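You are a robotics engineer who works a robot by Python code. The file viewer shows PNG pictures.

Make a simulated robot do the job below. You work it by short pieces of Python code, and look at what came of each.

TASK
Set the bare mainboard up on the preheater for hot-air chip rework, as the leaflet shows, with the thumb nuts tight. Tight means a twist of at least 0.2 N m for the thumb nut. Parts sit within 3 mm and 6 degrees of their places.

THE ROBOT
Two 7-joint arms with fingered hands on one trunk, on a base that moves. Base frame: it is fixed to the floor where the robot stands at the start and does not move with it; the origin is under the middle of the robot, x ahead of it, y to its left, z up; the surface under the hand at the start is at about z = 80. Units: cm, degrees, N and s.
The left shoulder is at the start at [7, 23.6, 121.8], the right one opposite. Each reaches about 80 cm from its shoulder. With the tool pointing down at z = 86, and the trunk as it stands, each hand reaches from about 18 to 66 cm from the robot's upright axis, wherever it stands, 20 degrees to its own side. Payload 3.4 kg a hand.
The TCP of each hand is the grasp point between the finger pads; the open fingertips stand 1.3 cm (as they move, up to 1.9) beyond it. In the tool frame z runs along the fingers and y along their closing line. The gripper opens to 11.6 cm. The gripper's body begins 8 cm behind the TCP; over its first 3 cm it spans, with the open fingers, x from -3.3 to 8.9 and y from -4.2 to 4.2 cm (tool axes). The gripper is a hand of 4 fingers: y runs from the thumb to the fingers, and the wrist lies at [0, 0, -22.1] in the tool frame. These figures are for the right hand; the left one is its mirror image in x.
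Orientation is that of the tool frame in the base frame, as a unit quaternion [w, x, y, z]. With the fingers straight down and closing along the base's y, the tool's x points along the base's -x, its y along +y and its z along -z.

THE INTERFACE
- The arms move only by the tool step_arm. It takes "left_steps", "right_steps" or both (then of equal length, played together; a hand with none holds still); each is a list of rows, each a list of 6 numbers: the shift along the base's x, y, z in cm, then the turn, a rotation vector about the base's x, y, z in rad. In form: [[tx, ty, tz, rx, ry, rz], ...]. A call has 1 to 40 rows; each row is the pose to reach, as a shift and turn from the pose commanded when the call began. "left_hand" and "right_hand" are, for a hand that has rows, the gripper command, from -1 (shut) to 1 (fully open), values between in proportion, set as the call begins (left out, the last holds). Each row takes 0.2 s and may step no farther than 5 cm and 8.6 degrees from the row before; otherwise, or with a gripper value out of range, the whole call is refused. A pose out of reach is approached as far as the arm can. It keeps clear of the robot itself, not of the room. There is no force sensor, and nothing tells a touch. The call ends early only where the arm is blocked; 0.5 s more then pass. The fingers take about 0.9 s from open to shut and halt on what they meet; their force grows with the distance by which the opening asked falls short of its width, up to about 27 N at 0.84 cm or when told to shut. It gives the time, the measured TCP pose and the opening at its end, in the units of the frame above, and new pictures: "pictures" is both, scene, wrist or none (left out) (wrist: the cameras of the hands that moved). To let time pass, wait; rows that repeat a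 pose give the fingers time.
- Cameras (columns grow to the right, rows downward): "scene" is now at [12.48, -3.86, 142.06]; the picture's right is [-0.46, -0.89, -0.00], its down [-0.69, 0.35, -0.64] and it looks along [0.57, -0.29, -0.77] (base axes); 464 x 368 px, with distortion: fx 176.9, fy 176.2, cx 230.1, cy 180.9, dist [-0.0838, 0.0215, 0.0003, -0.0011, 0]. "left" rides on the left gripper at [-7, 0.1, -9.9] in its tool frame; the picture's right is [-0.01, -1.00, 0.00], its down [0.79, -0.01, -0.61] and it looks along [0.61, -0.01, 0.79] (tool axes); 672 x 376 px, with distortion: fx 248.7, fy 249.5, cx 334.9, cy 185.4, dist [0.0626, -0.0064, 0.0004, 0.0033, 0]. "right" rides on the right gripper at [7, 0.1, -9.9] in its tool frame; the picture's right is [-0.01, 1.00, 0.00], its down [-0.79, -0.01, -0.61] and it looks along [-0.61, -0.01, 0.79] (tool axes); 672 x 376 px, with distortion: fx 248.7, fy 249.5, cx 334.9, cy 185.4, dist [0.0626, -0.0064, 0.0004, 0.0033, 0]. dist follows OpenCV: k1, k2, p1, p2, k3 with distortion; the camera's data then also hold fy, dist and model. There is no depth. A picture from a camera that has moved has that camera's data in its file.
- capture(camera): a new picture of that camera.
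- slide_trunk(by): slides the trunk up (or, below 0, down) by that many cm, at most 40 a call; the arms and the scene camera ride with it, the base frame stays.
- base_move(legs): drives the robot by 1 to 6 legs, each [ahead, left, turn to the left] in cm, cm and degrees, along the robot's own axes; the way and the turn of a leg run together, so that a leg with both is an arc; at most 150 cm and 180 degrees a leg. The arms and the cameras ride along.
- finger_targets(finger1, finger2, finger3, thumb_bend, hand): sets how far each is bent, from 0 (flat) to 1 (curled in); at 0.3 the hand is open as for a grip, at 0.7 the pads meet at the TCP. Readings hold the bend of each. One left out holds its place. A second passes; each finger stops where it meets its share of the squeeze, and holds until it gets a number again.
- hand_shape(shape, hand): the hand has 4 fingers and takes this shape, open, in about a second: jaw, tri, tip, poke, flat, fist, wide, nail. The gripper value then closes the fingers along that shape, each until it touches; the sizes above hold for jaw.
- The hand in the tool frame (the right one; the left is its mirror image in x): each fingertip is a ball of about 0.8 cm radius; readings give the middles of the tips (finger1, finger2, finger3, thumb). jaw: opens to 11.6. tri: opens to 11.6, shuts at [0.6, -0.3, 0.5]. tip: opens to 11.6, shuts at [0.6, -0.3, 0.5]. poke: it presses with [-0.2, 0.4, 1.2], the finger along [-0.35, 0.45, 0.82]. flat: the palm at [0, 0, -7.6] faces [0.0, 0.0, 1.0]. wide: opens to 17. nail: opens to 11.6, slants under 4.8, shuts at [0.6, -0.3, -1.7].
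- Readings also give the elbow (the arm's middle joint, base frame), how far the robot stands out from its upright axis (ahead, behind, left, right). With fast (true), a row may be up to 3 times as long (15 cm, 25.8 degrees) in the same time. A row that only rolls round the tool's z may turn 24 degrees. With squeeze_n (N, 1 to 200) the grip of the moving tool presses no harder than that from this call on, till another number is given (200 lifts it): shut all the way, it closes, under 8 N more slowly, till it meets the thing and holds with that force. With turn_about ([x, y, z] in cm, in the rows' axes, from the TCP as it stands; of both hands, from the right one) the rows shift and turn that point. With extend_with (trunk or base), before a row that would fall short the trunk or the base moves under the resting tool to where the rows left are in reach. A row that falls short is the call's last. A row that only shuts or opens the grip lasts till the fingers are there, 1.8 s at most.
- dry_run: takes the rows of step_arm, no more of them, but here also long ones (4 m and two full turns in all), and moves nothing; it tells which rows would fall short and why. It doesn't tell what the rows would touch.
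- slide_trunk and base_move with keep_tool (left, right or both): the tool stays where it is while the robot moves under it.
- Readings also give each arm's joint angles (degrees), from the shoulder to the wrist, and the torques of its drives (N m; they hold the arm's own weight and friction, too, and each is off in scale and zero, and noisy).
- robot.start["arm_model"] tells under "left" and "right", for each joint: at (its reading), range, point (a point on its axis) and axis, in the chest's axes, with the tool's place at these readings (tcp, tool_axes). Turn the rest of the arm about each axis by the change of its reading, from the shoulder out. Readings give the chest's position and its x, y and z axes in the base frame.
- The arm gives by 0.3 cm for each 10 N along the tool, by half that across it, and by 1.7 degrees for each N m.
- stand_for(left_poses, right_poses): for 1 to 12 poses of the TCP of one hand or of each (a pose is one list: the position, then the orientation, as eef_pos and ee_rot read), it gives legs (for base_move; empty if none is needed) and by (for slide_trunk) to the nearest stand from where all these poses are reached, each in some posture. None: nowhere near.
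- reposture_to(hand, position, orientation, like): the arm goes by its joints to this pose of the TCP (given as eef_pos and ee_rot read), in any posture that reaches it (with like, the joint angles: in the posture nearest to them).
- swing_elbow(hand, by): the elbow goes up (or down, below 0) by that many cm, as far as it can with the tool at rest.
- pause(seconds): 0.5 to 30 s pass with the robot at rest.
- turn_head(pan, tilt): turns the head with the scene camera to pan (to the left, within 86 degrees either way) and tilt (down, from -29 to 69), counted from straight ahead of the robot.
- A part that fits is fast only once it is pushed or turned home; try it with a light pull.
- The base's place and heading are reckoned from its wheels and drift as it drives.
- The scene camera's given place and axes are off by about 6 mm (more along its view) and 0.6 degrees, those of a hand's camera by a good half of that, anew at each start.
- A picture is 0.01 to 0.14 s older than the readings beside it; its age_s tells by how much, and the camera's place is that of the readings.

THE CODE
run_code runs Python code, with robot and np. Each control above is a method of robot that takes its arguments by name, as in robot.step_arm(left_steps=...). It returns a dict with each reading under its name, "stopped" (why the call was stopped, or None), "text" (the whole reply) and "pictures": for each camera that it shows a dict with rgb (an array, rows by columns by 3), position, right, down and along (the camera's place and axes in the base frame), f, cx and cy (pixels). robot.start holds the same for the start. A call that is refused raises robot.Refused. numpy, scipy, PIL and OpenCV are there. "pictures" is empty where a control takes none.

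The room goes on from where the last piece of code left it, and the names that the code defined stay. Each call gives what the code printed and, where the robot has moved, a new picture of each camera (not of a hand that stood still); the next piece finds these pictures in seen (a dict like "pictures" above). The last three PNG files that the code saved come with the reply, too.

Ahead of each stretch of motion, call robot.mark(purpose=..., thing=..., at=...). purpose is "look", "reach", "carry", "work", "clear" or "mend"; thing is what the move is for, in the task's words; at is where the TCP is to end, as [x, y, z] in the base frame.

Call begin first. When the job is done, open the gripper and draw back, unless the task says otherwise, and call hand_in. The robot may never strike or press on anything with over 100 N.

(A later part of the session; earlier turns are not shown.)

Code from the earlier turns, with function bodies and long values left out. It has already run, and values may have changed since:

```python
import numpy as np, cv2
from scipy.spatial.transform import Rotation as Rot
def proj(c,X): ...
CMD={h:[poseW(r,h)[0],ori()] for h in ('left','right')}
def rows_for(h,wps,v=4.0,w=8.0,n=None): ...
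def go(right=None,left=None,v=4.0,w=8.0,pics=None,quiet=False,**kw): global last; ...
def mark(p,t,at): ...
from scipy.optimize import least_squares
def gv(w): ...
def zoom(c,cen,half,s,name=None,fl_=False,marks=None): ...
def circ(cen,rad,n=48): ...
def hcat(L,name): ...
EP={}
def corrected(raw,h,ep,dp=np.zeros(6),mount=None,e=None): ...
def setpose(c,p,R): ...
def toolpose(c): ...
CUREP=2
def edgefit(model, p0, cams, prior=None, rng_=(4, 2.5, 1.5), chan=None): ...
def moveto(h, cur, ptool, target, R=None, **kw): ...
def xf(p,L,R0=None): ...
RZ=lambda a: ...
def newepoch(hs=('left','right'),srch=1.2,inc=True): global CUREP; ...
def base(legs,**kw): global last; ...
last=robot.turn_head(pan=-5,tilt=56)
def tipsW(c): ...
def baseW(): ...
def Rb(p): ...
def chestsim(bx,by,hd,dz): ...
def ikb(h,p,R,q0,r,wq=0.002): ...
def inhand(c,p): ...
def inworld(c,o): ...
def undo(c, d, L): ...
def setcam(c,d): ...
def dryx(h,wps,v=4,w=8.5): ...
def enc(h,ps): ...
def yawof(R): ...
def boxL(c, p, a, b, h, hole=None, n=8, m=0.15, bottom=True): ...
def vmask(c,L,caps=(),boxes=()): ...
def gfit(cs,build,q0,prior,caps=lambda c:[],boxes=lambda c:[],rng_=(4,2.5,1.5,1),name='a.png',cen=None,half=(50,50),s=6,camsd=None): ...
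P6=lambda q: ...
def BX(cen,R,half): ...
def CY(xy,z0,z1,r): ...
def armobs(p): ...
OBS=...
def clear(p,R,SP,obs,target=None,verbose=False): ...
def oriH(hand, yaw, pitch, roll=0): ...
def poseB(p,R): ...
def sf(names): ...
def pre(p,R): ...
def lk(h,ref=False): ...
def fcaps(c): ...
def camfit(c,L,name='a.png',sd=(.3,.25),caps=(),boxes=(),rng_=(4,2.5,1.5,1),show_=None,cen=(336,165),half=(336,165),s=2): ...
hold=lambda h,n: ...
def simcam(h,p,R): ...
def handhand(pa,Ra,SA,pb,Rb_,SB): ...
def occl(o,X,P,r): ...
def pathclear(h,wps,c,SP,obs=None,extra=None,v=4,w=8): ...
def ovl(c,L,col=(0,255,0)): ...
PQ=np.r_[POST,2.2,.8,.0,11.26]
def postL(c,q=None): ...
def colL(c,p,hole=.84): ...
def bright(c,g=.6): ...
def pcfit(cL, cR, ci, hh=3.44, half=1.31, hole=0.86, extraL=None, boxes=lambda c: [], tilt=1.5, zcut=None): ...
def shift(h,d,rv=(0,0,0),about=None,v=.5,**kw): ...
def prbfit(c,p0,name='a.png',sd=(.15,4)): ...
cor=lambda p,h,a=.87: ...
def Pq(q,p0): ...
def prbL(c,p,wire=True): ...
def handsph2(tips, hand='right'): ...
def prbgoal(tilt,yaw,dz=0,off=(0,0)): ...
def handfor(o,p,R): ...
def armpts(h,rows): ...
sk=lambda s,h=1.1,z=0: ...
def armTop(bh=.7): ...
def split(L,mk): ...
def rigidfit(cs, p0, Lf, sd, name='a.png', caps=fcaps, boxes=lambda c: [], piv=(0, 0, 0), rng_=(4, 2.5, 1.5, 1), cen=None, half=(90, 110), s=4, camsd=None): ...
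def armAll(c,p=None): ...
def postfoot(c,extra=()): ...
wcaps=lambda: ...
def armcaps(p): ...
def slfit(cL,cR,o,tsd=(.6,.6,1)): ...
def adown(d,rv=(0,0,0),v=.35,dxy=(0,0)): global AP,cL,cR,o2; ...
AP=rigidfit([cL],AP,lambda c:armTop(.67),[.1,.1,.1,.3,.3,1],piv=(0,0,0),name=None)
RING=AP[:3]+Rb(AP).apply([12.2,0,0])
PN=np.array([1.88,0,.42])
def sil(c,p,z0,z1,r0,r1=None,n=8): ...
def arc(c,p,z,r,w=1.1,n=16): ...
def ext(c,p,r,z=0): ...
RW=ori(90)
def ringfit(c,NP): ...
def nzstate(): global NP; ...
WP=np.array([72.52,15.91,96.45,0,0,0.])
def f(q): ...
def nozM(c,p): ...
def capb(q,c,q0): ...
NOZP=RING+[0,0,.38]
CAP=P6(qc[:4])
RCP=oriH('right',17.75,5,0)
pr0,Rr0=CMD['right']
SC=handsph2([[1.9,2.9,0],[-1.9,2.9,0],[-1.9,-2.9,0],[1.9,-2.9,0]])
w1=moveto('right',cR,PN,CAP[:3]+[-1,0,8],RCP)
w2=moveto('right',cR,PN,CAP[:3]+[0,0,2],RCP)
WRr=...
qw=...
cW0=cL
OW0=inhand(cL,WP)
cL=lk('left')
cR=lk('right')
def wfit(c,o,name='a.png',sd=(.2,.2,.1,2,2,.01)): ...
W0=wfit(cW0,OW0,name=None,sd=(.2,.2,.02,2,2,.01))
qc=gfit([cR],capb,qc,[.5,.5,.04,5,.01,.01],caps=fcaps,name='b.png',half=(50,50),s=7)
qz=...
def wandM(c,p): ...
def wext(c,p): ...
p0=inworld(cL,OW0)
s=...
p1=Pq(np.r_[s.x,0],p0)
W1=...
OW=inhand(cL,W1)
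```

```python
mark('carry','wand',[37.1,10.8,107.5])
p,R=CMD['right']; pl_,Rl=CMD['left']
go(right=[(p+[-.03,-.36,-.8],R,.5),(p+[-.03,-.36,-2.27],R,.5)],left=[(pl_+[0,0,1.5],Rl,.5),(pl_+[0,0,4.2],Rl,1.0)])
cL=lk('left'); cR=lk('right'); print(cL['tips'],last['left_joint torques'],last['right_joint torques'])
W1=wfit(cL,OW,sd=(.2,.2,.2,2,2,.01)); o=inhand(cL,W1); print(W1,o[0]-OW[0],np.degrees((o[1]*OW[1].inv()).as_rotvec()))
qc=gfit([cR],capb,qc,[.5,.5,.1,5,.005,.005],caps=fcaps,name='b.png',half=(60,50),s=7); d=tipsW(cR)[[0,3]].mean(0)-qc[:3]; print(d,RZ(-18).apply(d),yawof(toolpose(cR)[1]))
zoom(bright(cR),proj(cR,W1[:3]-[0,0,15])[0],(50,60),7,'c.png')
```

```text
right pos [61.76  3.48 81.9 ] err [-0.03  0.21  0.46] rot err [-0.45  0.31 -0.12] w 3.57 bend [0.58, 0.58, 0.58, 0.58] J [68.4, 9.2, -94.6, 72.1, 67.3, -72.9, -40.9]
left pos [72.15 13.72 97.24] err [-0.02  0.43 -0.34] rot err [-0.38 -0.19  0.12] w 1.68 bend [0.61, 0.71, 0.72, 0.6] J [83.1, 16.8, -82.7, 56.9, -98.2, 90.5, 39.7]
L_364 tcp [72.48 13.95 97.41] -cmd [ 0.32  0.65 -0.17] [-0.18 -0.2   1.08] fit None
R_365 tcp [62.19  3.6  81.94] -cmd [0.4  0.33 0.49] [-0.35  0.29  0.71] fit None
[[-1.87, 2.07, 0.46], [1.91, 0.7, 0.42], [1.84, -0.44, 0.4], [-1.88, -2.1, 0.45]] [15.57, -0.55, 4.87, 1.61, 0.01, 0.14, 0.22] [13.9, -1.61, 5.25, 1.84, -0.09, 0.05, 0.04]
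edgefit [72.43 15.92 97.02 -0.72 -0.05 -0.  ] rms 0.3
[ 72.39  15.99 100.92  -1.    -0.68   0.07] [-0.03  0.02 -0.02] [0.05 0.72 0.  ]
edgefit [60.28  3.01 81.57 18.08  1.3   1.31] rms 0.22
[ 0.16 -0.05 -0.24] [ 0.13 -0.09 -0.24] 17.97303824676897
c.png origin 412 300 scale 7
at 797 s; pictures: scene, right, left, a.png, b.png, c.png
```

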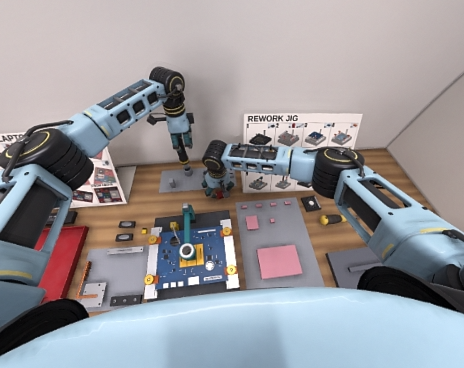

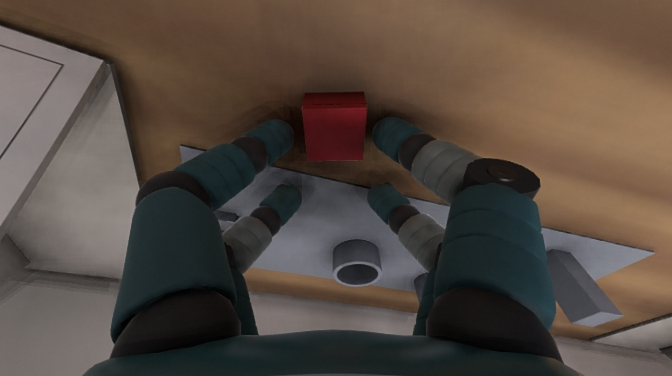

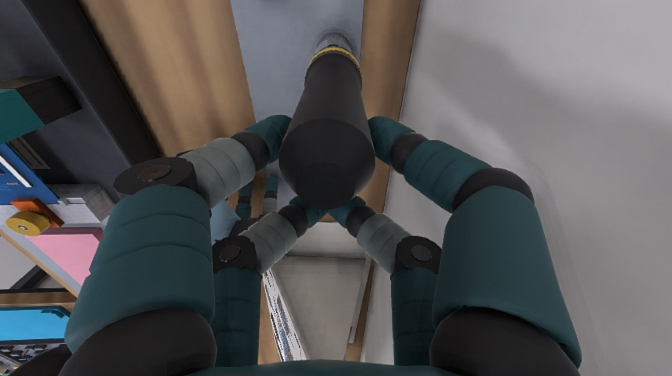

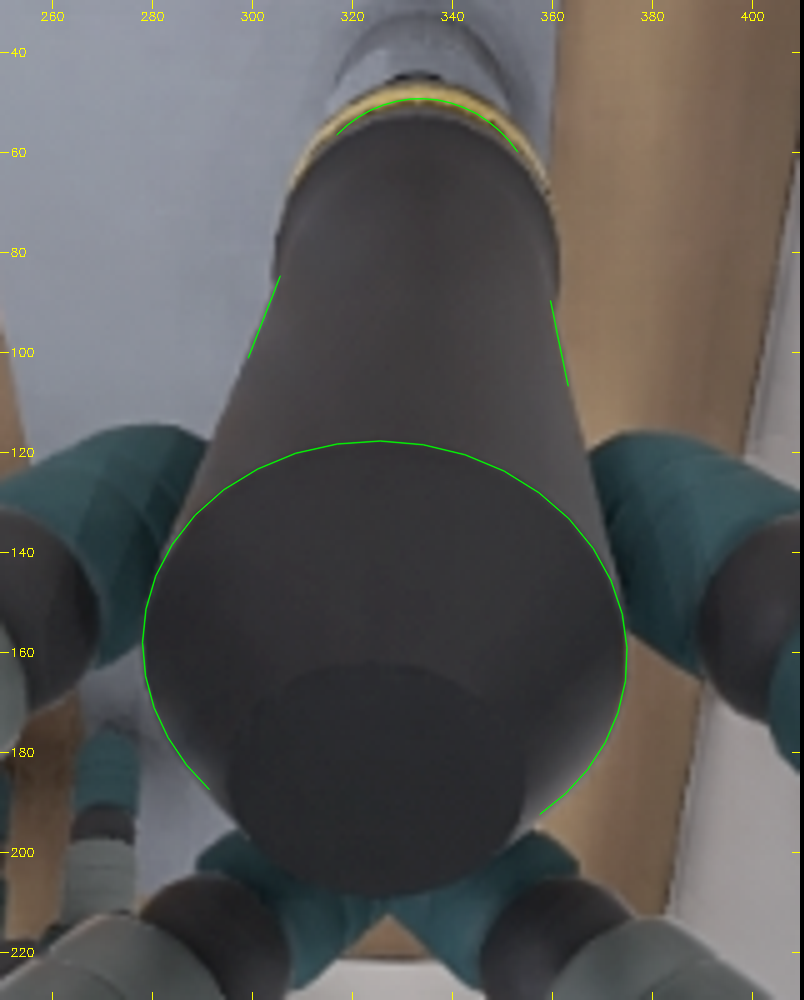

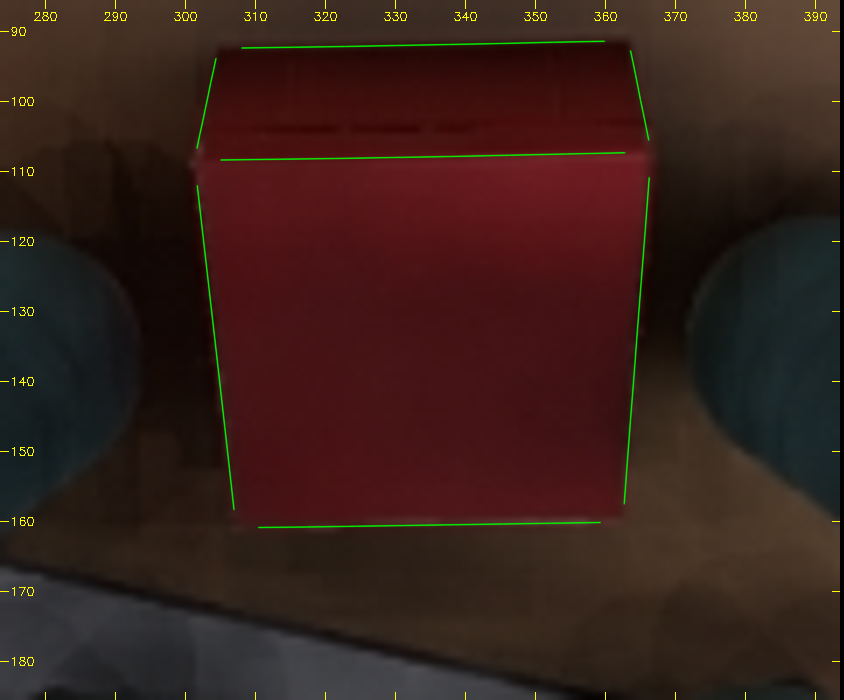

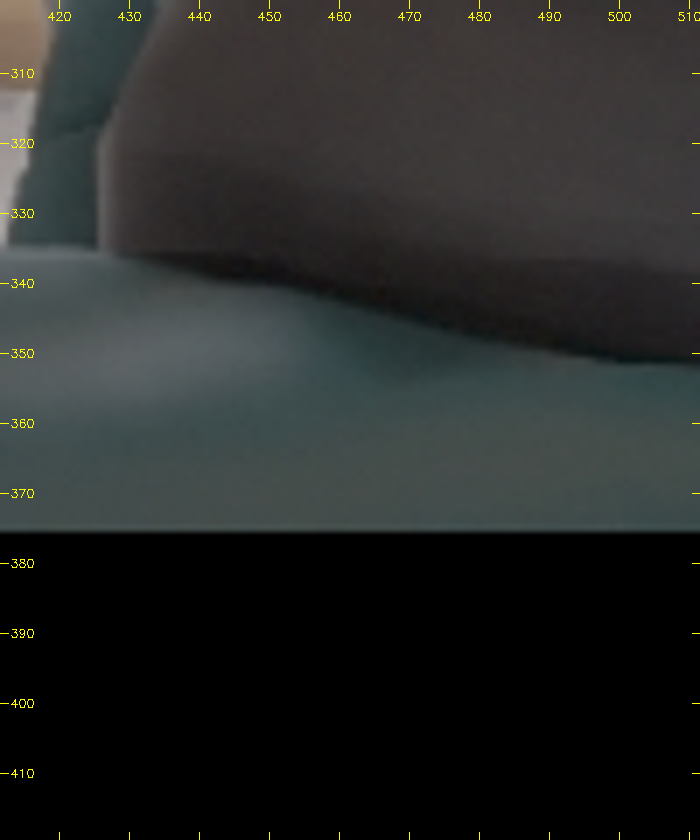

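```python
OBS.pop('wand',None); p,R=CMD['right']; pl_,Rl=CMD['left']
wandS=np.array([[*(OW[0]+OW[1].apply([0,0,-z])),1.7,0] for z in(2,5,8,11,13,14.8)]); SWc=handsph2(cL['tips'],'left')
WL=[(pl_+[-1.5,1.5,4],Rl,2),(np.array([64,20,107.]),Rl,2.6)]
pathclear('left',WL,cL,SWc,extra=wandS)
go(right=[(p+[-.1,.04,0],R)]*6,left=WL,right_hand=-1,squeeze_n=12)
cR=lk('right'); print(cR['tips'])
qc=gfit([cR],capb,qc,[.5,.5,.1,5,.005,.005],caps=lambda c:[],name='b.png',half=(60,50),s=7); OK=inhand(cR,P6(qc[:4])); print(OK[0],last['left_fingertips'])
```

```text
left 7 [(0.74, 'wandb', 0), (2.08, 'wandb', 0), (2.99, 'wall', 1), (4.66, 'wall', 1), (6.32, 'wall', 1), (7.99, 'wall', 1), (9, None)]
right pos [61.66  3.55 81.9 ] err [-0.04  0.23  0.46] rot err [-0.45  0.31 -0.12] w 1.36 bend [0.62, 0.71, 0.71, 0.62] J [68.4, 9.1, -94.6, 72.1, 67.3, -72.9, -40.8]
left pos [ 63.77  20.38 106.62] err [-0.23  0.38 -0.38] rot err [-0.37 -0.36  0.12] w 1.69 bend [0.61, 0.71, 0.72, 0.61] J [88.4, 40.5, -76.6, 91.5, -90.7, 102.0, 51.0]
R_366 tcp [62.06  3.64 81.94] -cmd [0.37 0.33 0.49] [-0.34  0.29  0.7 ] fit None
[[1.87, 2.01, 0.48], [-1.89, 0.59, 0.38], [-1.91, -0.6, 0.49], [1.85, -1.78, 0.43]]
edgefit [60.17  3.08 81.55 18.25  1.3   1.31] rms 0.2
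[1.99 0.05 0.21] [[-1.87, 2.07, 0.46], [1.91, 0.7, 0.42], [1.84, -0.44, 0.4], [-1.88, -2.1, 0.45]]
at 799 s; pictures: scene, right, left, b.png
```

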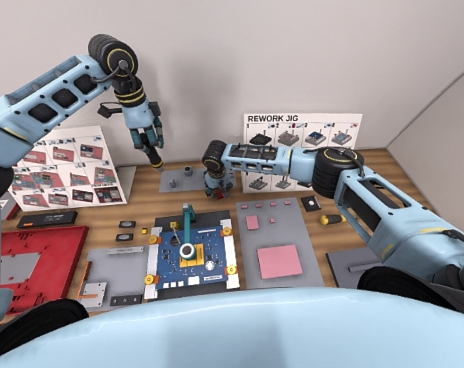

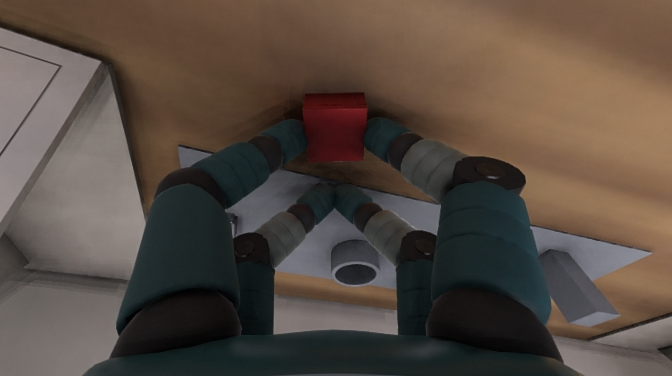

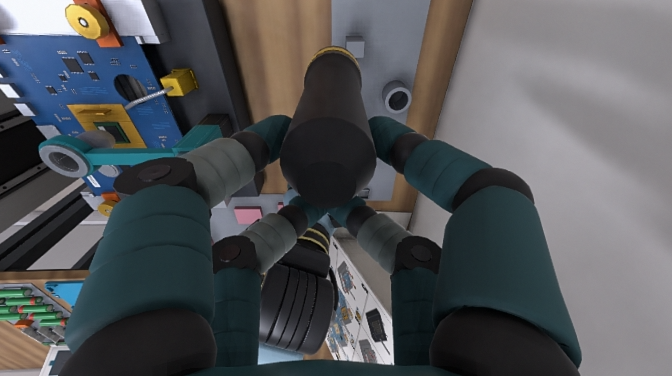

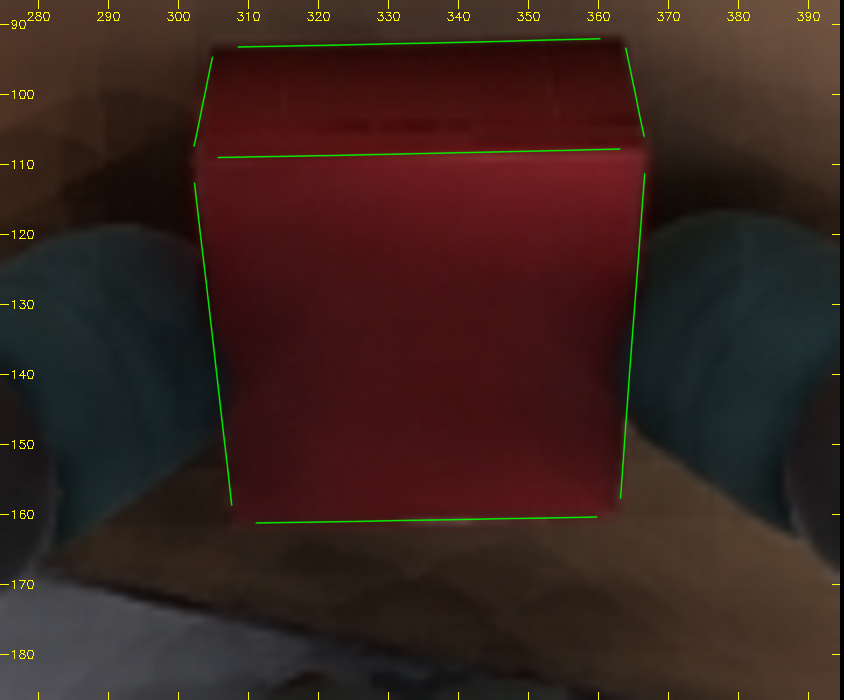

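```python
OBS.pop('cap',None); SCc=np.r_[handsph2(cR['tips']),[[2,0,1,1.6,0]]]; SRo=SCc[(SCc[:,4]!=4)&(SCc[:,4]!=5)]
XV=np.array([[37.1+a,12.75+b,z] for a,b in((1.9,0),(-1.9,0),(0,1.9),(0,-1.9)) for z in (93,95.5,98)]); pLs=[np.array([37.1,10.85,z]) for z in(108.5,106,104)]
SLw=np.r_[SWc,wandS]; rs=np.random.RandomState(1); res=[]
for i in range(14000):
    yaw=rs.uniform(5,100); pit=rs.uniform(0,30); ro=rs.uniform(-8,8); pos=np.array([rs.uniform(42,56),rs.uniform(-5,10),rs.uniform(96,105)])
    R=oriH('right',yaw,pit,ro); c=simcam('right',pos,R); uv=proj(c,XV)
    if uv[:,0].max()>660 or uv[:,1].min()<8 or uv[:,1].max()>322 or uv[:,0].min()<15: continue
    if occl(c['position'],XV,pos+R.apply(SRo[:,:3]),SRo[:,3])<0.05: continue
    hh=min(handhand(pos,R,SCc,p,RW,SLw) for p in pLs)
    if hh<3.5 or clear(pos,R,SCc,{k:OBS[k] for k in('post','arm','leafR')})[0]<2.5: continue
    d=np.array([37.1,12.75,94])-c['position']; e=np.cross(d,[0,0,1]); e/=np.linalg.norm(e)
    a=proj(c,np.array([37.1,12.75,94])+np.array([0*e,.1*e,[0,0,.1]])); ex=a[1]-a[0]; ez=a[2]-a[0]; ez/=np.linalg.norm(ez); rx=abs(ex[0]*ez[1]-ex[1]*ez[0])*10
    res.append((round(float(rx),1),round(np.degrees(np.arctan2(d[1],d[0]))),round(yaw),round(pit),round(ro),pos.round(1).tolist(),float(hh),a[0].round().tolist()))
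for lo,hi in ((5,40),(40,55),(55,75),(75,100)):
    print(lo,hi); [print('  ',r_) for r_ in sorted([r_ for r_ in res if lo<=r_[2]<hi],key=lambda x:-x[0])[:3]]
r=chestsim(6,2.5,0,-11); q=np.array(last['left_joint angles'])
for p in pLs: q,e=ikb('left',p,RW,q,r); print(round(e,2),q.round(0))
```

```text
5 40
   (23.2, 83, 32, 27, 1, [43.6, -1.6, 101.4], 4.56, [571.0, 85.0])
   (22.7, 80, 20, 18, 6, [42.7, -0.7, 101.5], 3.55, [549.0, 62.0])
   (22.5, 84, 21, 15, 7, [43.6, -0.9, 101.8], 4.07, [552.0, 52.0])
40 55
   (21.5, 113, 45, 11, 7, [49.5, 3.1, 102.0], 3.56, [557.0, 50.0])
   (21.2, 102, 43, 21, 6, [48.0, 0.1, 103.0], 4.93, [557.0, 60.0])
   (20.9, 101, 45, 24, 7, [47.7, -0.8, 100.2], 5.92, [565.0, 93.0])
55 75
   (23.3, 118, 64, 23, 6, [49.8, 5.5, 98.4], 4.54, [563.0, 105.0])
   (22.8, 123, 71, 29, 6, [50.5, 6.7, 99.9], 4.61, [551.0, 85.0])
   (22.5, 117, 70, 24, -5, [50.6, 4.6, 103.3], 3.72, [574.0, 88.0])
75 100
   (23.1, 131, 83, 29, -4, [53.5, 6.7, 103.0], 6.08, [593.0, 90.0])
   (22.7, 134, 75, 19, 0, [53.2, 7.9, 104.3], 4.96, [579.0, 55.0])
   (22.4, 138, 81, 25, 6, [52.8, 9.4, 101.6], 5.5, [560.0, 66.0])
0.0 [107.  35. -69. 119. -61. 109.  92.]
0.0 [105.  36. -71. 122. -64. 106.  92.]
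0.0 [103.  37. -72. 125. -67. 104.  93.]
at 799 s; pictures: none, as the robot has not moved
```

```python
cL=lk('left'); RV=oriH('right',48,15,4); p,R=CMD['right']; pl_,Rl=CMD['left']
wv=moveto('right',cR,np.zeros(3),[56.7,2.5,101.5],RV); wl=moveto('left',cL,np.zeros(3),[46,17.5,108.6],RW)
WRr=[(p+[0,0,2],R,1),(p+[-.8,-.2,9],R,3.5),(*wv,3.2)]; WL=[(*wl,2.2)]
pathclear('right',WRr,cR,SCc); pathclear('left',WL,cL,SLw)
a=rows_for('left',WL); b=rows_for('right',WRr); n=max(len(a),len(b)); a+=[a[-1]]*(n-len(a)); b+=[b[-1]]*(n-len(b))
A=armpts('left',a); B=armpts('right',b); print([float(np.linalg.norm(x[:,None]-y[None],axis=2).min().round(1)) for x,y in zip(A,B)])
t=robot.dry_run(left_steps=enc('left',a),right_steps=enc('right',b)); print(t['text'][:200])
```

```text
L_367 tcp [ 64.19  20.6  106.72] -cmd [ 0.19  0.6  -0.28] [-0.24 -0.3   1.  ] fit None
right 10 [(-0.0, 'table', 0), (1.0, 'table', 0), (3.33, 'table', 0), (5.66, 'table', 0), (6.13, 'leafR', 2), (6.83, 'leafR', 2), (7.77, 'leafR', 2), (8.74, 'post', 1), (9, None), (9, None)]
left 9 [(9, None), (9, None), (8.97, 'arm', 0), (7.44, 'arm', 0), (6.15, 'arm', 0), (5.16, 'post', 0), (4.53, 'post', 0), (4.3, 'post', 0), (4.48, 'post', 0)]
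[17.4, 16.7, 16.4, 16.5, 16.6, 17.4, 18.2, 18.7, 19.5, 19.0]
every row is in reach
left fingertips at the last pose, as now bent (base frame): [[66.4, 0.9, 108.0], [67.1, -3.1, 108.1], [68.2, -3.2, 108.1], [70.6, 0.2, 108.1]]
right fingertips at the last pose,
at 799 s; pictures: scene
```

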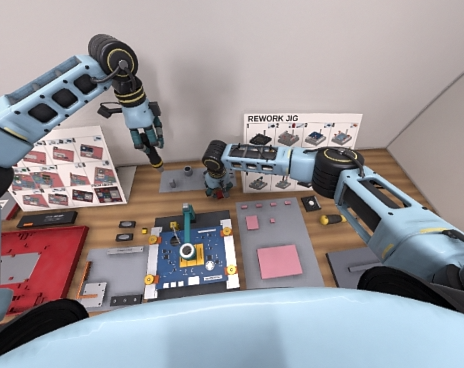

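```python
w0=moveto('left',cL,np.zeros(3),[46,17,108.6],RW); wl=moveto('left',cL,np.zeros(3),[44.0,10.9,108.6],RW); WL=[(*w0,2.4),(*wl,1.7)]
pathclear('left',WL,cL,SLw)
a=rows_for('left',WL); b=rows_for('right',WRr); n=max(len(a),len(b)); a+=[a[-1]]*(n-len(a)); b+=[b[-1]]*(n-len(b))
print([float(handhand(*x,SLw,*y,SCc)) for x,y in zip(a,b)]); t=robot.dry_run(left_steps=enc('left',a),right_steps=enc('right',b)); ok=t['text'].startswith('every row'); print(t['text'][:200])
if ok:
    go(left=WL,right=WRr)
    if not last['stopped']:
        base([[-7,0,0]])
        cL,cR=newepoch()
        for c in (cL,cR): c['tips']=last[c['h']+'_fingertips']
        print(baseW())
```

```text
left 12 [(9, None), (9, None), (8.25, 'arm', 0), (6.57, 'arm', 0), (5.25, 'post', 0), (4.26, 'post', 0), (3.9, 'post', 0), (4.04, 'post', 0), (3.04, 'post', 0), (2.45, 'post', 0), (2.33, 'arm', 0), (2.26, 'arm', 0)]
[9.21, 8.63, 7.99, 7.17, 6.84, 7.81, 8.94, 9.9, 8.37, 7.08, 6.17, 5.53]
every row is in reach
left fingertips at the last pose, as now bent (base frame): [[63.4, -5.3, 108.0], [64.1, -9.3, 108.1], [65.2, -9.4, 108.1], [67.5, -6.0, 108.1]]
right fingertips at the last pose
right pos [ 55.96   2.22 101.59] err [-0.37  0.05  0.58] rot err [-0.25  0.24 -0.3 ] w 1.44 bend [0.62, 0.71, 0.71, 0.62] J [83.6, 29.8, -82.2, 109.6, 82.0, -81.1, -59.2]
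left pos [ 43.83  10.53 108.48] err [ 0.02  0.23 -0.4 ] rot err [-0.01 -0.21  0.28] w 1.69 bend [0.61, 0.71, 0.72, 0.61] J [94.1, 36.3, -76.3, 129.6, -77.0, 100.4, 95.1]
None [ 33.13 -10.14 -10.  ] [ 26.35  -8.49 -10.  ] W [5.53 3.58 0.  ] -0.9000000000000004
left pos [ 37.07  10.5  108.46] err [ 0.21 -0.35 -0.42] rot err [-0.18 -0.06  0.12] w 1.69 bend [0.61, 0.71, 0.72, 0.61] J [94.0, 36.4, -76.3, 129.6, -77.0, 100.3, 95.0]
right pos [ 49.17   2.21 101.58] err [-0.21 -0.52  0.57] rot err [-0.4   0.3  -0.41] w 1.44 bend [0.62, 0.71, 0.71, 0.62] J [83.6, 29.8, -82.2, 109.6, 82.0, -81.1, -59.1]
L_368 tcp [ 37.37  10.34 108.46] -cmd [ 0.52 -0.52 -0.41] [0.   0.05 0.96] fit None
R_369 tcp [ 49.72   2.15 101.51] -cmd [ 0.34 -0.58  0.51] [-0.35  0.17  0.45] fit None
[ 0.7   0.18  0.   -0.   -0.    0.12] [('L_368', 1, np.float64(0.09))]
[ 0.7   0.18  0.   -0.   -0.    0.13] [('L_368', 1, np.float64(0.09))]
(array([6.22, 3.69]), np.float64(-0.7744610742645957))
at 804 s; pictures: scene, right, left
```

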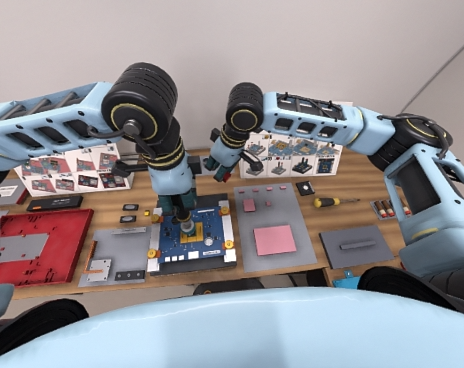

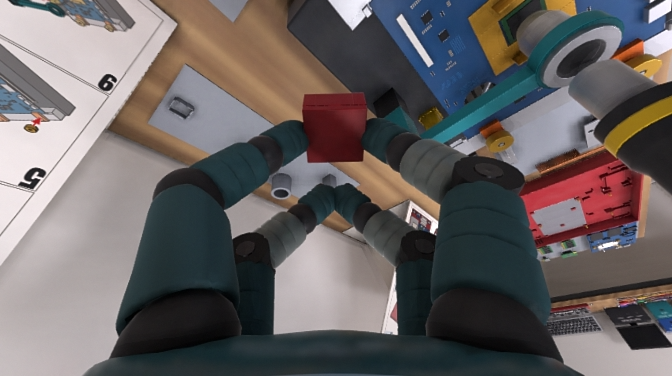

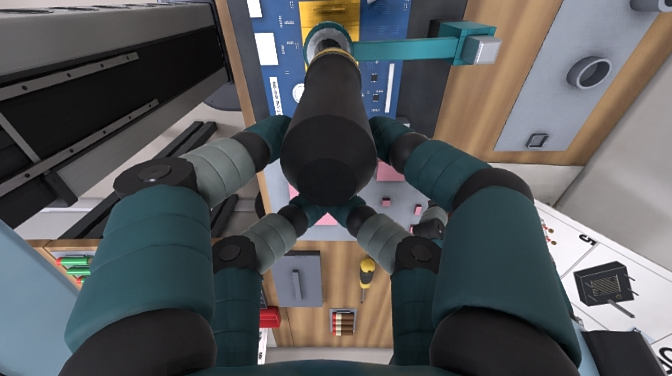

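```python
def topmodel(c,noz=True,post=True):
    L=xf(AP,armTop(.67)[2:]+boxL(c,AP,1.31,1.31,5.42,None,n=8,bottom=False))+[circ(RING,2.19,48)]
    if noz: L+=[circ(NOZP,1.89,40),circ(NOZP,1.18,30)]
    if post: L+=xf(P6(PQ),boxL(c,P6(PQ),.8,.8,2.3,None,n=6,m=.2,bottom=False))
    return L
def wcap(p): return [(p[:3],p[:3]+Rb(p).apply([0,0,-13]),1.85),(p[:3],p[:3]+Rb(p).apply([0,0,-15.6]),1.25)]
Wn=inworld(cL,OW); print(Wn)
zoom(bright(cL,.7),(400,100),(130,100),4,'a.png',marks=ovl(cL,topmodel(cL))+ovl(cL,xf(Wn,wandM(cL,Wn)),(255,0,255)))
zoom(bright(cR,.7),(540,90),(130,90),4,'b.png',marks=ovl(cR,topmodel(cR))+ovl(cR,xf(Wn,wandM(cR,Wn)+[circ([0,0,-16.3],.9,20)]),(255,0,255)))
```

```text
[ 37.66  12.71 111.96   0.17  -0.48  -0.74]
a.png origin 270 0 scale 4
b.png origin 410 0 scale 4
at 804 s; pictures: a.png, b.png
```

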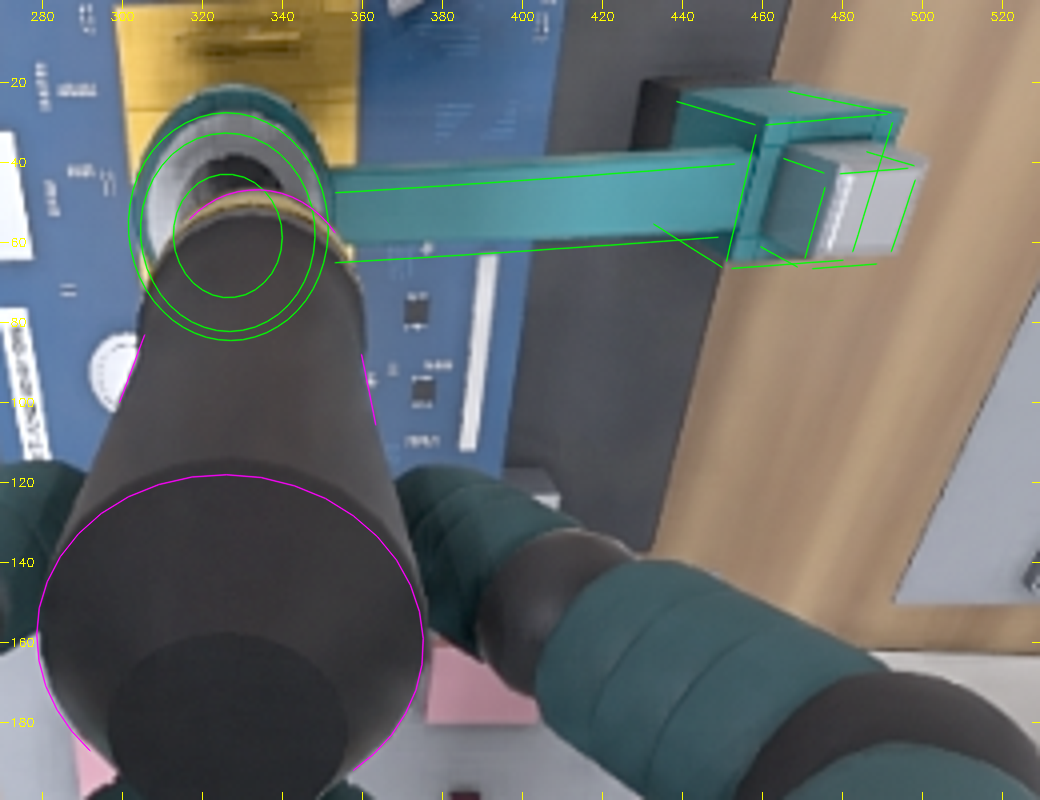

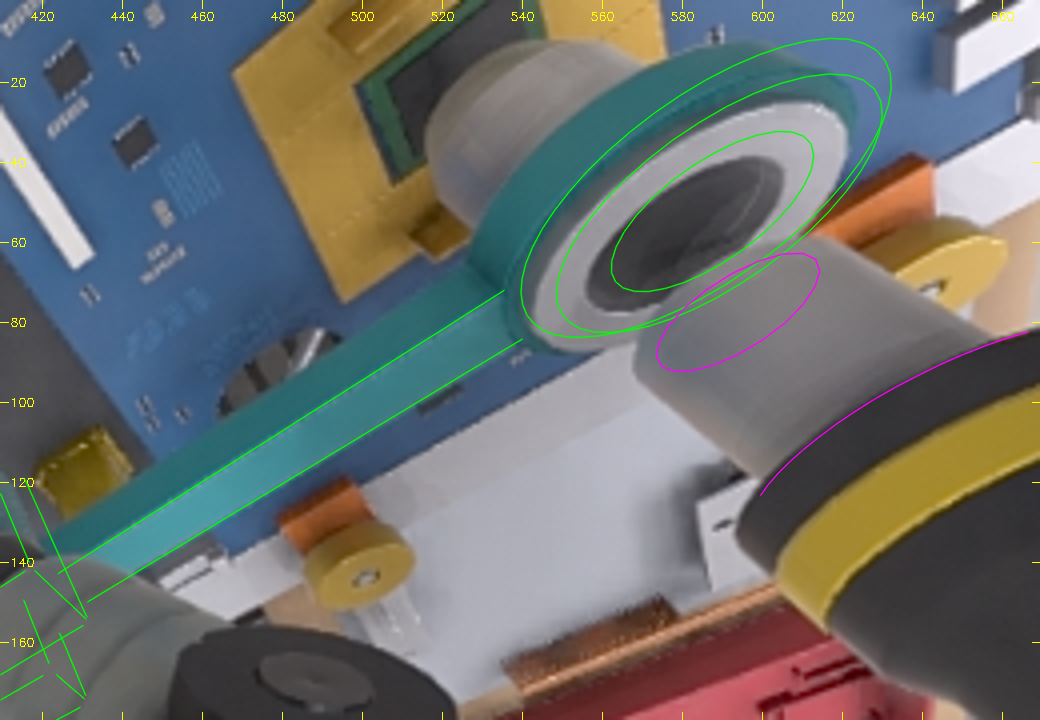

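```python
def capcaps(c):
    if c['h']!='right' or OK is None: return []
    k=inworld(c,OK); return [(k[:3]-[0,0,.3],k[:3]-[0,0,1.2],2.0)]
def vis_top(c,W):
    L=topmodel(c); caps=fcaps(c)+wcap(W)+capcaps(c)
    if c['h']=='right':
        L=L[:-0 or None]; L=[l for l in L]
    L=split(L,vmask(c,L,caps)); 
    # the ring's top rim only where the flange does not hide it
    return L
ML={c['name']:vis_top(c,Wn) for c in (cL,cR)}
o0=np.array([40,0,0.]); c0=np.array([40,12,0.])
def mm(q,c): return [RZ(q[2]).apply(l-c0)+c0+[q[0],q[1],0] for l in ML[c['name']]]
q=edgefit(mm,[.15,.3,0],[cL,cR],prior=[1,1,2],rng_=(6,4,2.5,1.5,1))
# world -> seen; fold the inverse into the epoch
e=EP[CUREP]; Q=RZ(-q[2]); t_=Q.apply(o0+e[:3]-c0-[q[0],q[1],0])+c0-o0; EP[CUREP]=np.r_[t_,e[3],e[4],e[5]-q[2]]; print(EP[CUREP])
for c in (cL,cR): setpose(c,*corrected(c['raw'],c['h'],CUREP))
def topcam(c,W,name=None,**kw):
    L=vis_top(c,W); m=lambda d,c_: undo(c_,d,L); d=edgefit(m,np.zeros(6),[c],prior=[.15]*3+[.12]*3,rng_=(3,2,1.5,1)); setcam(c,d); return L
Wn=inworld(cL,OW); LL=topcam(cL,Wn); Wn=inworld(cL,OW); LR=topcam(cR,Wn); print(Wn)
zoom(bright(cL,.7),(400,100),(130,100),4,'a.png',marks=ovl(cL,LL)+ovl(cL,xf(Wn,wandM(cL,Wn)),(255,0,255)))
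zoom(bright(cR,.7),(590,100),(80,90),6,'b.png',marks=ovl(cR,LR)+ovl(cR,xf(Wn,[arc(cR,Wn,z,r,1.5) for z,r in((-12.9,1.7),(-13.6,1.7),(-16,1.13),(-16.3,.9))]),(255,0,255)))
```

```text
edgefit [ 0.32  0.16 -0.35] rms 0.47
[ 0.45  0.03  0.   -0.   -0.    0.48]
edgefit [ 0.13 -0.12  0.    0.01 -0.01  0.4 ] rms 0.44
edgefit [ 0.01 -0.01  0.05  0.02 -0.09  0.1 ] rms 0.37
[ 37.5   12.42 111.96   0.18  -0.49   0.01]
a.png origin 270 0 scale 4
b.png origin 510 10 scale 6
at 804 s; pictures: a.png, b.png
```

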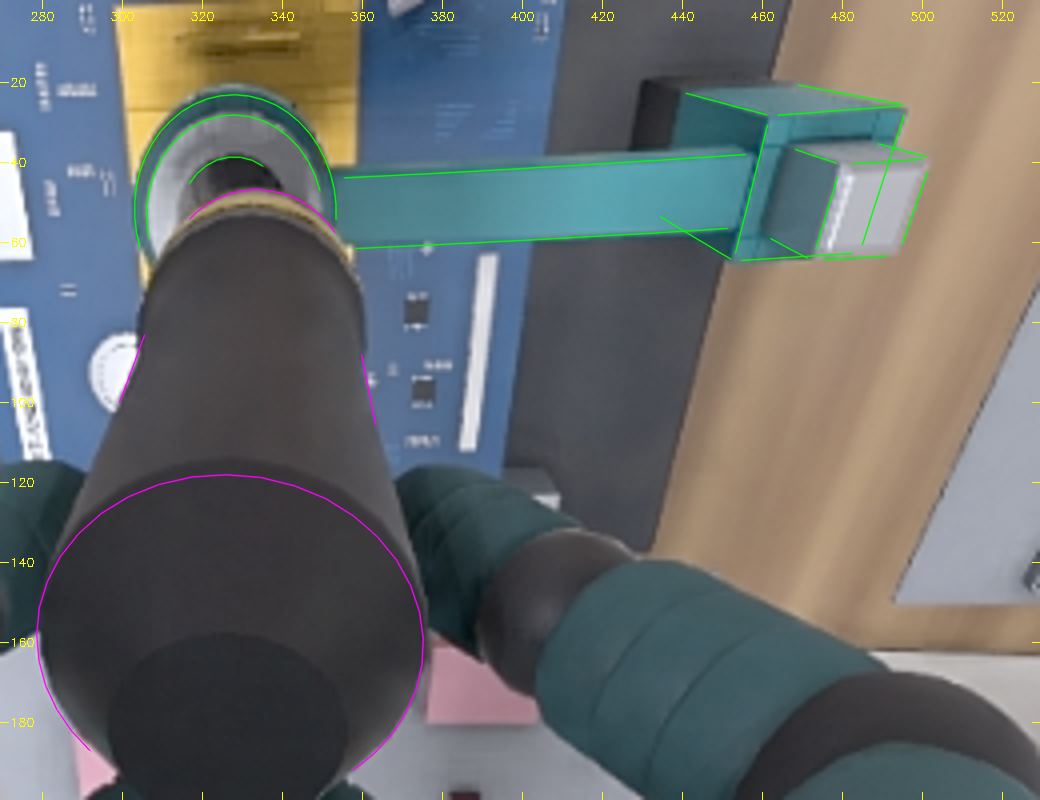

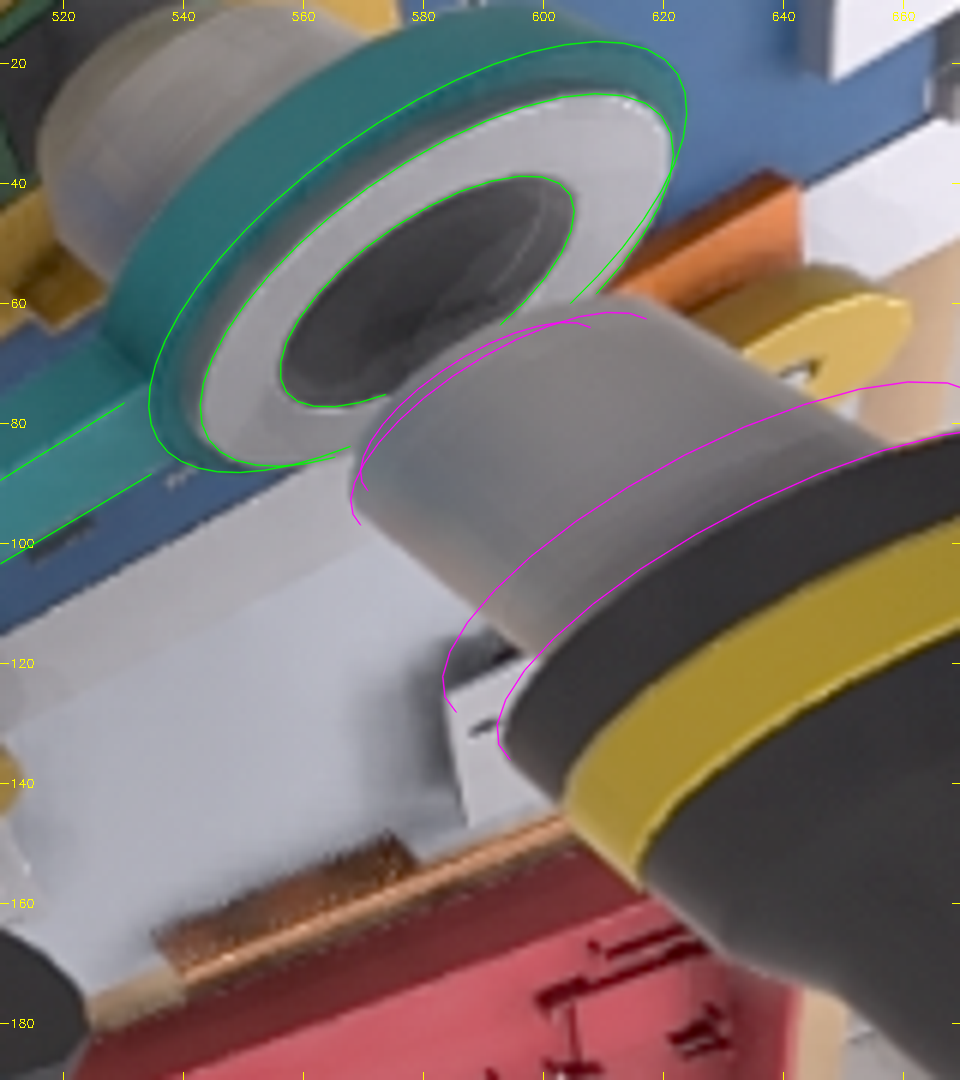

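```python
WN=[1.15,-16.05]
def wjoint(o,free=False,init=None):
    global WN
    p0=inworld(cL,o) if init is None else init; piv=np.array([0,0,-12.9])
    def P(q): R=Rot.from_rotvec(np.radians([q[3],q[4],0]))*Rb(p0); return np.r_[q[:3]-R.apply(piv),np.degrees(R.as_rotvec())]
    hid=p0[2]-16.2<NOZP[2]+.1
    def m(q,c):
        if c is cL: a=arc(c,p0,-1.4,1.63,3.1,40); L=[a[5:35]]+sil(c,p0,-5.8,-8.5,1.59,n=8)+sil(c,p0,-10.8,-11.6,1.72,n=4)
        else:
            zlo=max(q[6]+.25,NOZP[2]+.7-p0[2]); L=[arc(c,p0,-12.9,1.7,1.3,24)]+sil(c,p0,-11.9,-12.8,1.7,n=5)
            if zlo<-14.3: L+=sil(c,p0,-14.1,zlo,q[5],n=8)
            if not hid: L+=[arc(c,p0,q[6],q[5],1.3,20)]
        return xf(P(q),L)
    q=edgefit(m,np.r_[p0[:3]+Rb(p0).apply(piv),0,0,WN],[cL,cR],prior=[.3,.3,.08,2,2]+([.05,.2] if free else [.002,.002]),rng_=(5,3,2,1.5,1)); p=P(q); WN=list(q[5:7])
    ax=Rb(p).apply([0,0,1]); print('nose end - bore',p[:3]+ax*WN[1]-NOZP,'shoulder - bore',q[:3]-NOZP,'axis',np.degrees(ax[:2]),'grip point in hand',(lambda t:t[0]+t[1].apply([0,0,-3.9]))(inhand(cL,p)))
    hcat([zoom(bright(cL,.7),(330,110),(60,100),4,None,marks=ovl(cL,m(q,cL))+ovl(cL,xf(p,[arc(cL,p,-12.9,1.7,.8)]),(255,0,255))),zoom(bright(cR,.7),(592,85),(80,85),5,None,marks=ovl(cR,m(q,cR)))],'a.png'); return p
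Wn=wjoint(OW,True); OW=inhand(cL,Wn)
```

```text
edgefit [ 37.55  12.46  99.1   -0.59   0.54   1.16 -16.27] rms 0.41
nose end - bore [ 0.47 -0.32  2.03] shoulder - bore [ 0.47 -0.29  5.4 ] axis [0.05 0.41] grip point in hand [-2.08  0.01  0.36]
at 804 s; pictures: a.png
```

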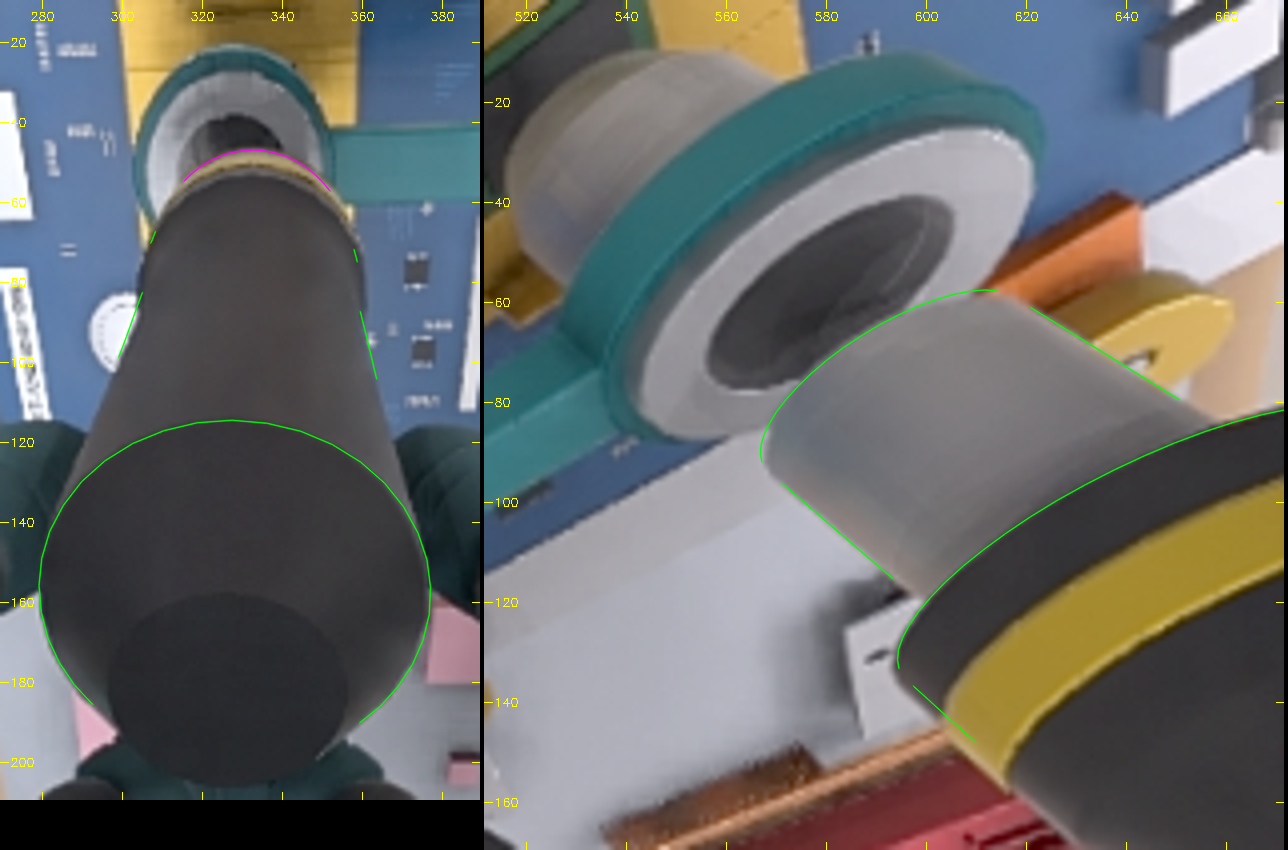

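```python
NOSE=lambda: OW[0]+OW[1].apply([0,0,-16.27])
shift('left',[-.47,.32,-1.5],[.3,0,0],NOSE(),v=.5)
def wlook():
    global cL,cR,Wn
    cL=lk('left'); cR=lk('right'); W=inworld(cL,OW); topcam(cL,W); W=inworld(cL,OW); topcam(cR,W); Wn=wjoint(OW); print(last['left_joint torques'])
wlook()
```

```text
left pos [ 36.53  10.75 106.88] err [ 0.15 -0.36 -0.49] rot err [ 0.02 -0.19  0.12] w 1.69 bend [0.61, 0.71, 0.72, 0.61] J [92.6, 37.0, -78.0, 131.5, -79.3, 99.3, 95.7]
L_370 tcp [ 36.87  10.84 106.84] -cmd [ 0.49 -0.27 -0.53] [0.16 0.01 0.6 ] fit None
R_371 tcp [ 49.55   2.37 101.57] -cmd [ 0.17 -0.36  0.57] [-0.39  0.19  0.04] fit None
edgefit [ 0.08 -0.17  0.08  0.   -0.01  0.33] rms 0.43
edgefit [ 0.04 -0.1   0.04  0.   -0.13  0.11] rms 0.4
edgefit [ 36.94  12.79  97.59   0.04   0.12   1.16 -16.27] rms 0.38
nose end - bore [-0.15  0.04  0.52] shoulder - bore [-0.14  0.04  3.89] axis [ 0.14 -0.09] grip point in hand [-2.1   0.02  0.35]
[9.13, -0.44, 5.27, -0.02, 0.04, 0.13, 0.2]
at 806 s; pictures: scene, left, a.png
```

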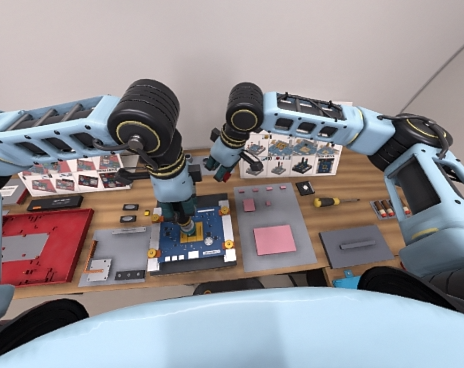

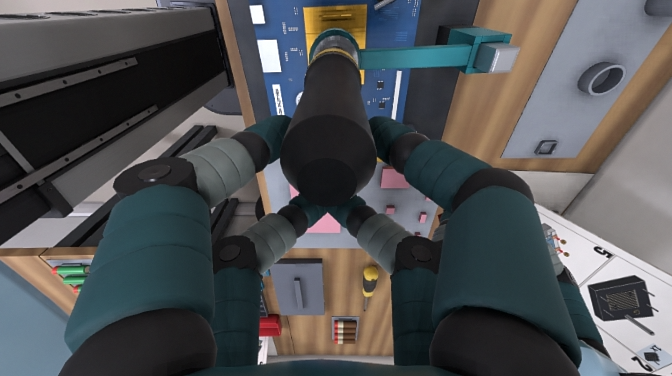

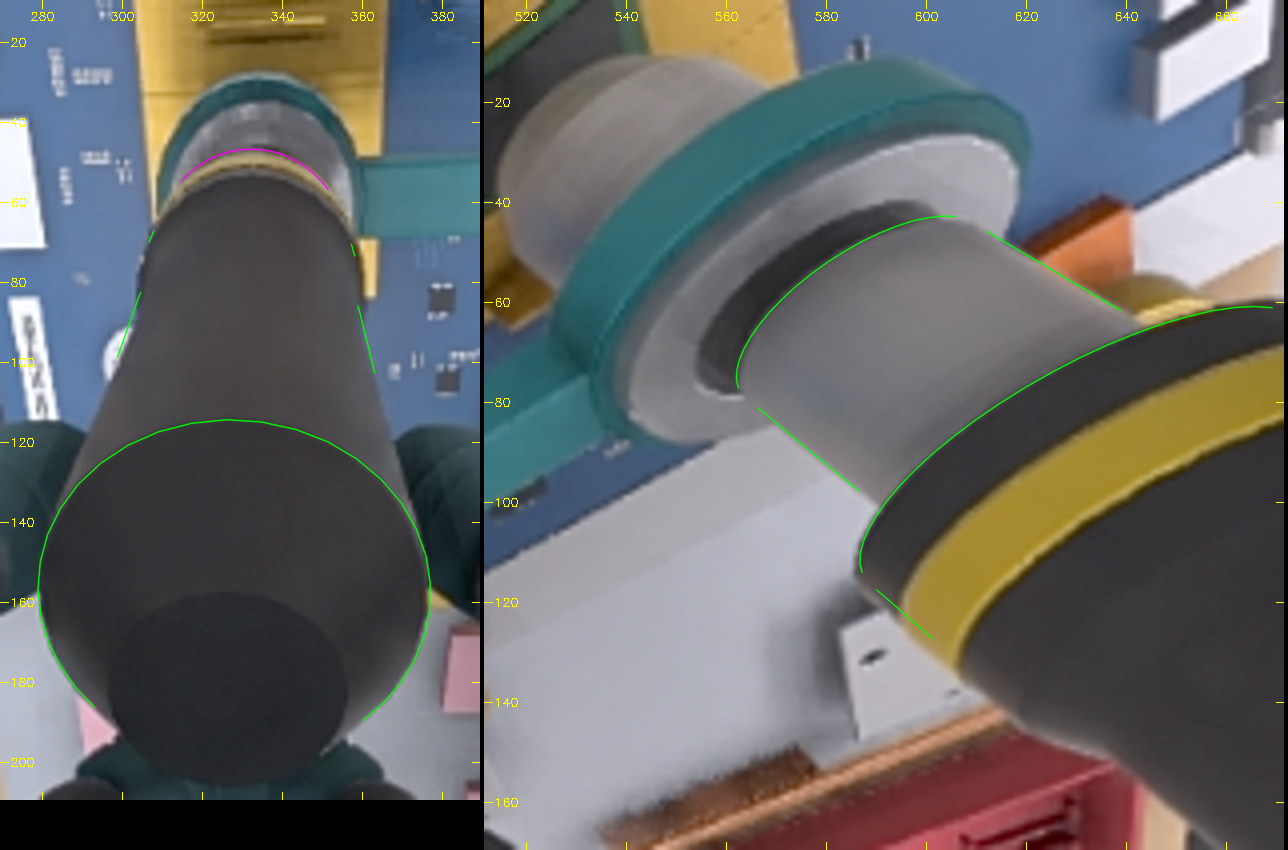

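```python
OW=inhand(cL,Wn)
shift('left',[.16,-.03,-.3])
def flangecam(c,W):
    L=[circ(NOZP,1.89,60),circ(NOZP,1.18,50)]; R=Rb(W)
    caps=fcaps(c)+[(W[:3],W[:3]+R.apply([0,0,-12.2]),1.85)]+[(W[:3]+R.apply([.75*np.cos(a),.75*np.sin(a),z0]),W[:3]+R.apply([.75*np.cos(a),.75*np.sin(a),-15.9]),.52) for a in np.arange(0,6.2,.52) for z0 in(-12,)]+[(W[:3],W[:3]+R.apply([0,0,-15.7]),.7)]
    L=split(L,vmask(c,L,caps)); m=lambda d,c_: undo(c_,np.r_[d,0,0,0],L); d=edgefit(m,np.zeros(3),[c],prior=[.1,.1,.02],rng_=(2,1.5,1)); setcam(c,np.r_[d,0,0,0]); return L
def wlook():
    global cL,cR,Wn
    cL=lk('left'); cR=lk('right'); W=inworld(cL,OW); topcam(cL,W); W=inworld(cL,OW); a=flangecam(cL,W); W=inworld(cL,OW); topcam(cR,W); b=flangecam(cR,W); Wn=wjoint(OW); print(last['left_joint torques'])
    hcat([zoom(bright(cL,.7),(333,55),(35,35),8,None,marks=ovl(cL,a)),zoom(bright(cR,.7),(585,62),(50,40),7,None,marks=ovl(cR,b))],'b.png')
wlook()
```

```text
left pos [ 36.64  10.73 106.69] err [ 0.1  -0.35 -0.38] rot err [ 0.02 -0.19  0.12] w 1.69 bend [0.61, 0.71, 0.72, 0.61] J [92.3, 37.1, -78.3, 131.2, -79.9, 99.1, 95.2]
L_372 tcp [ 37.1   10.84 106.6 ] -cmd [ 0.56 -0.24 -0.47] [ 0.12 -0.07  0.65] fit None
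R_373 tcp [ 49.56   2.37 101.57] -cmd [ 0.18 -0.36  0.57] [-0.4   0.19  0.04] fit None
edgefit [ 0.05 -0.14  0.05  0.02  0.    0.32] rms 0.41
edgefit [-0.02 -0.06  0.  ] rms 0.24
edgefit [ 0.04 -0.1   0.04  0.   -0.12  0.1 ] rms 0.4
edgefit [-0.   -0.01 -0.  ] rms 0.27
edgefit [ 37.17  12.79  97.32   0.17  -0.19   1.16 -16.27] rms 0.39
nose end - bore [0.09 0.05 0.25] shoulder - bore [0.09 0.03 3.62] axis [-0.12 -0.23] grip point in hand [-2.11  0.02  0.35]
[8.92, 0.54, 4.89, 0.37, -0.08, 0.04, 0.29]
at 806 s; pictures: scene, a.png, b.png
```

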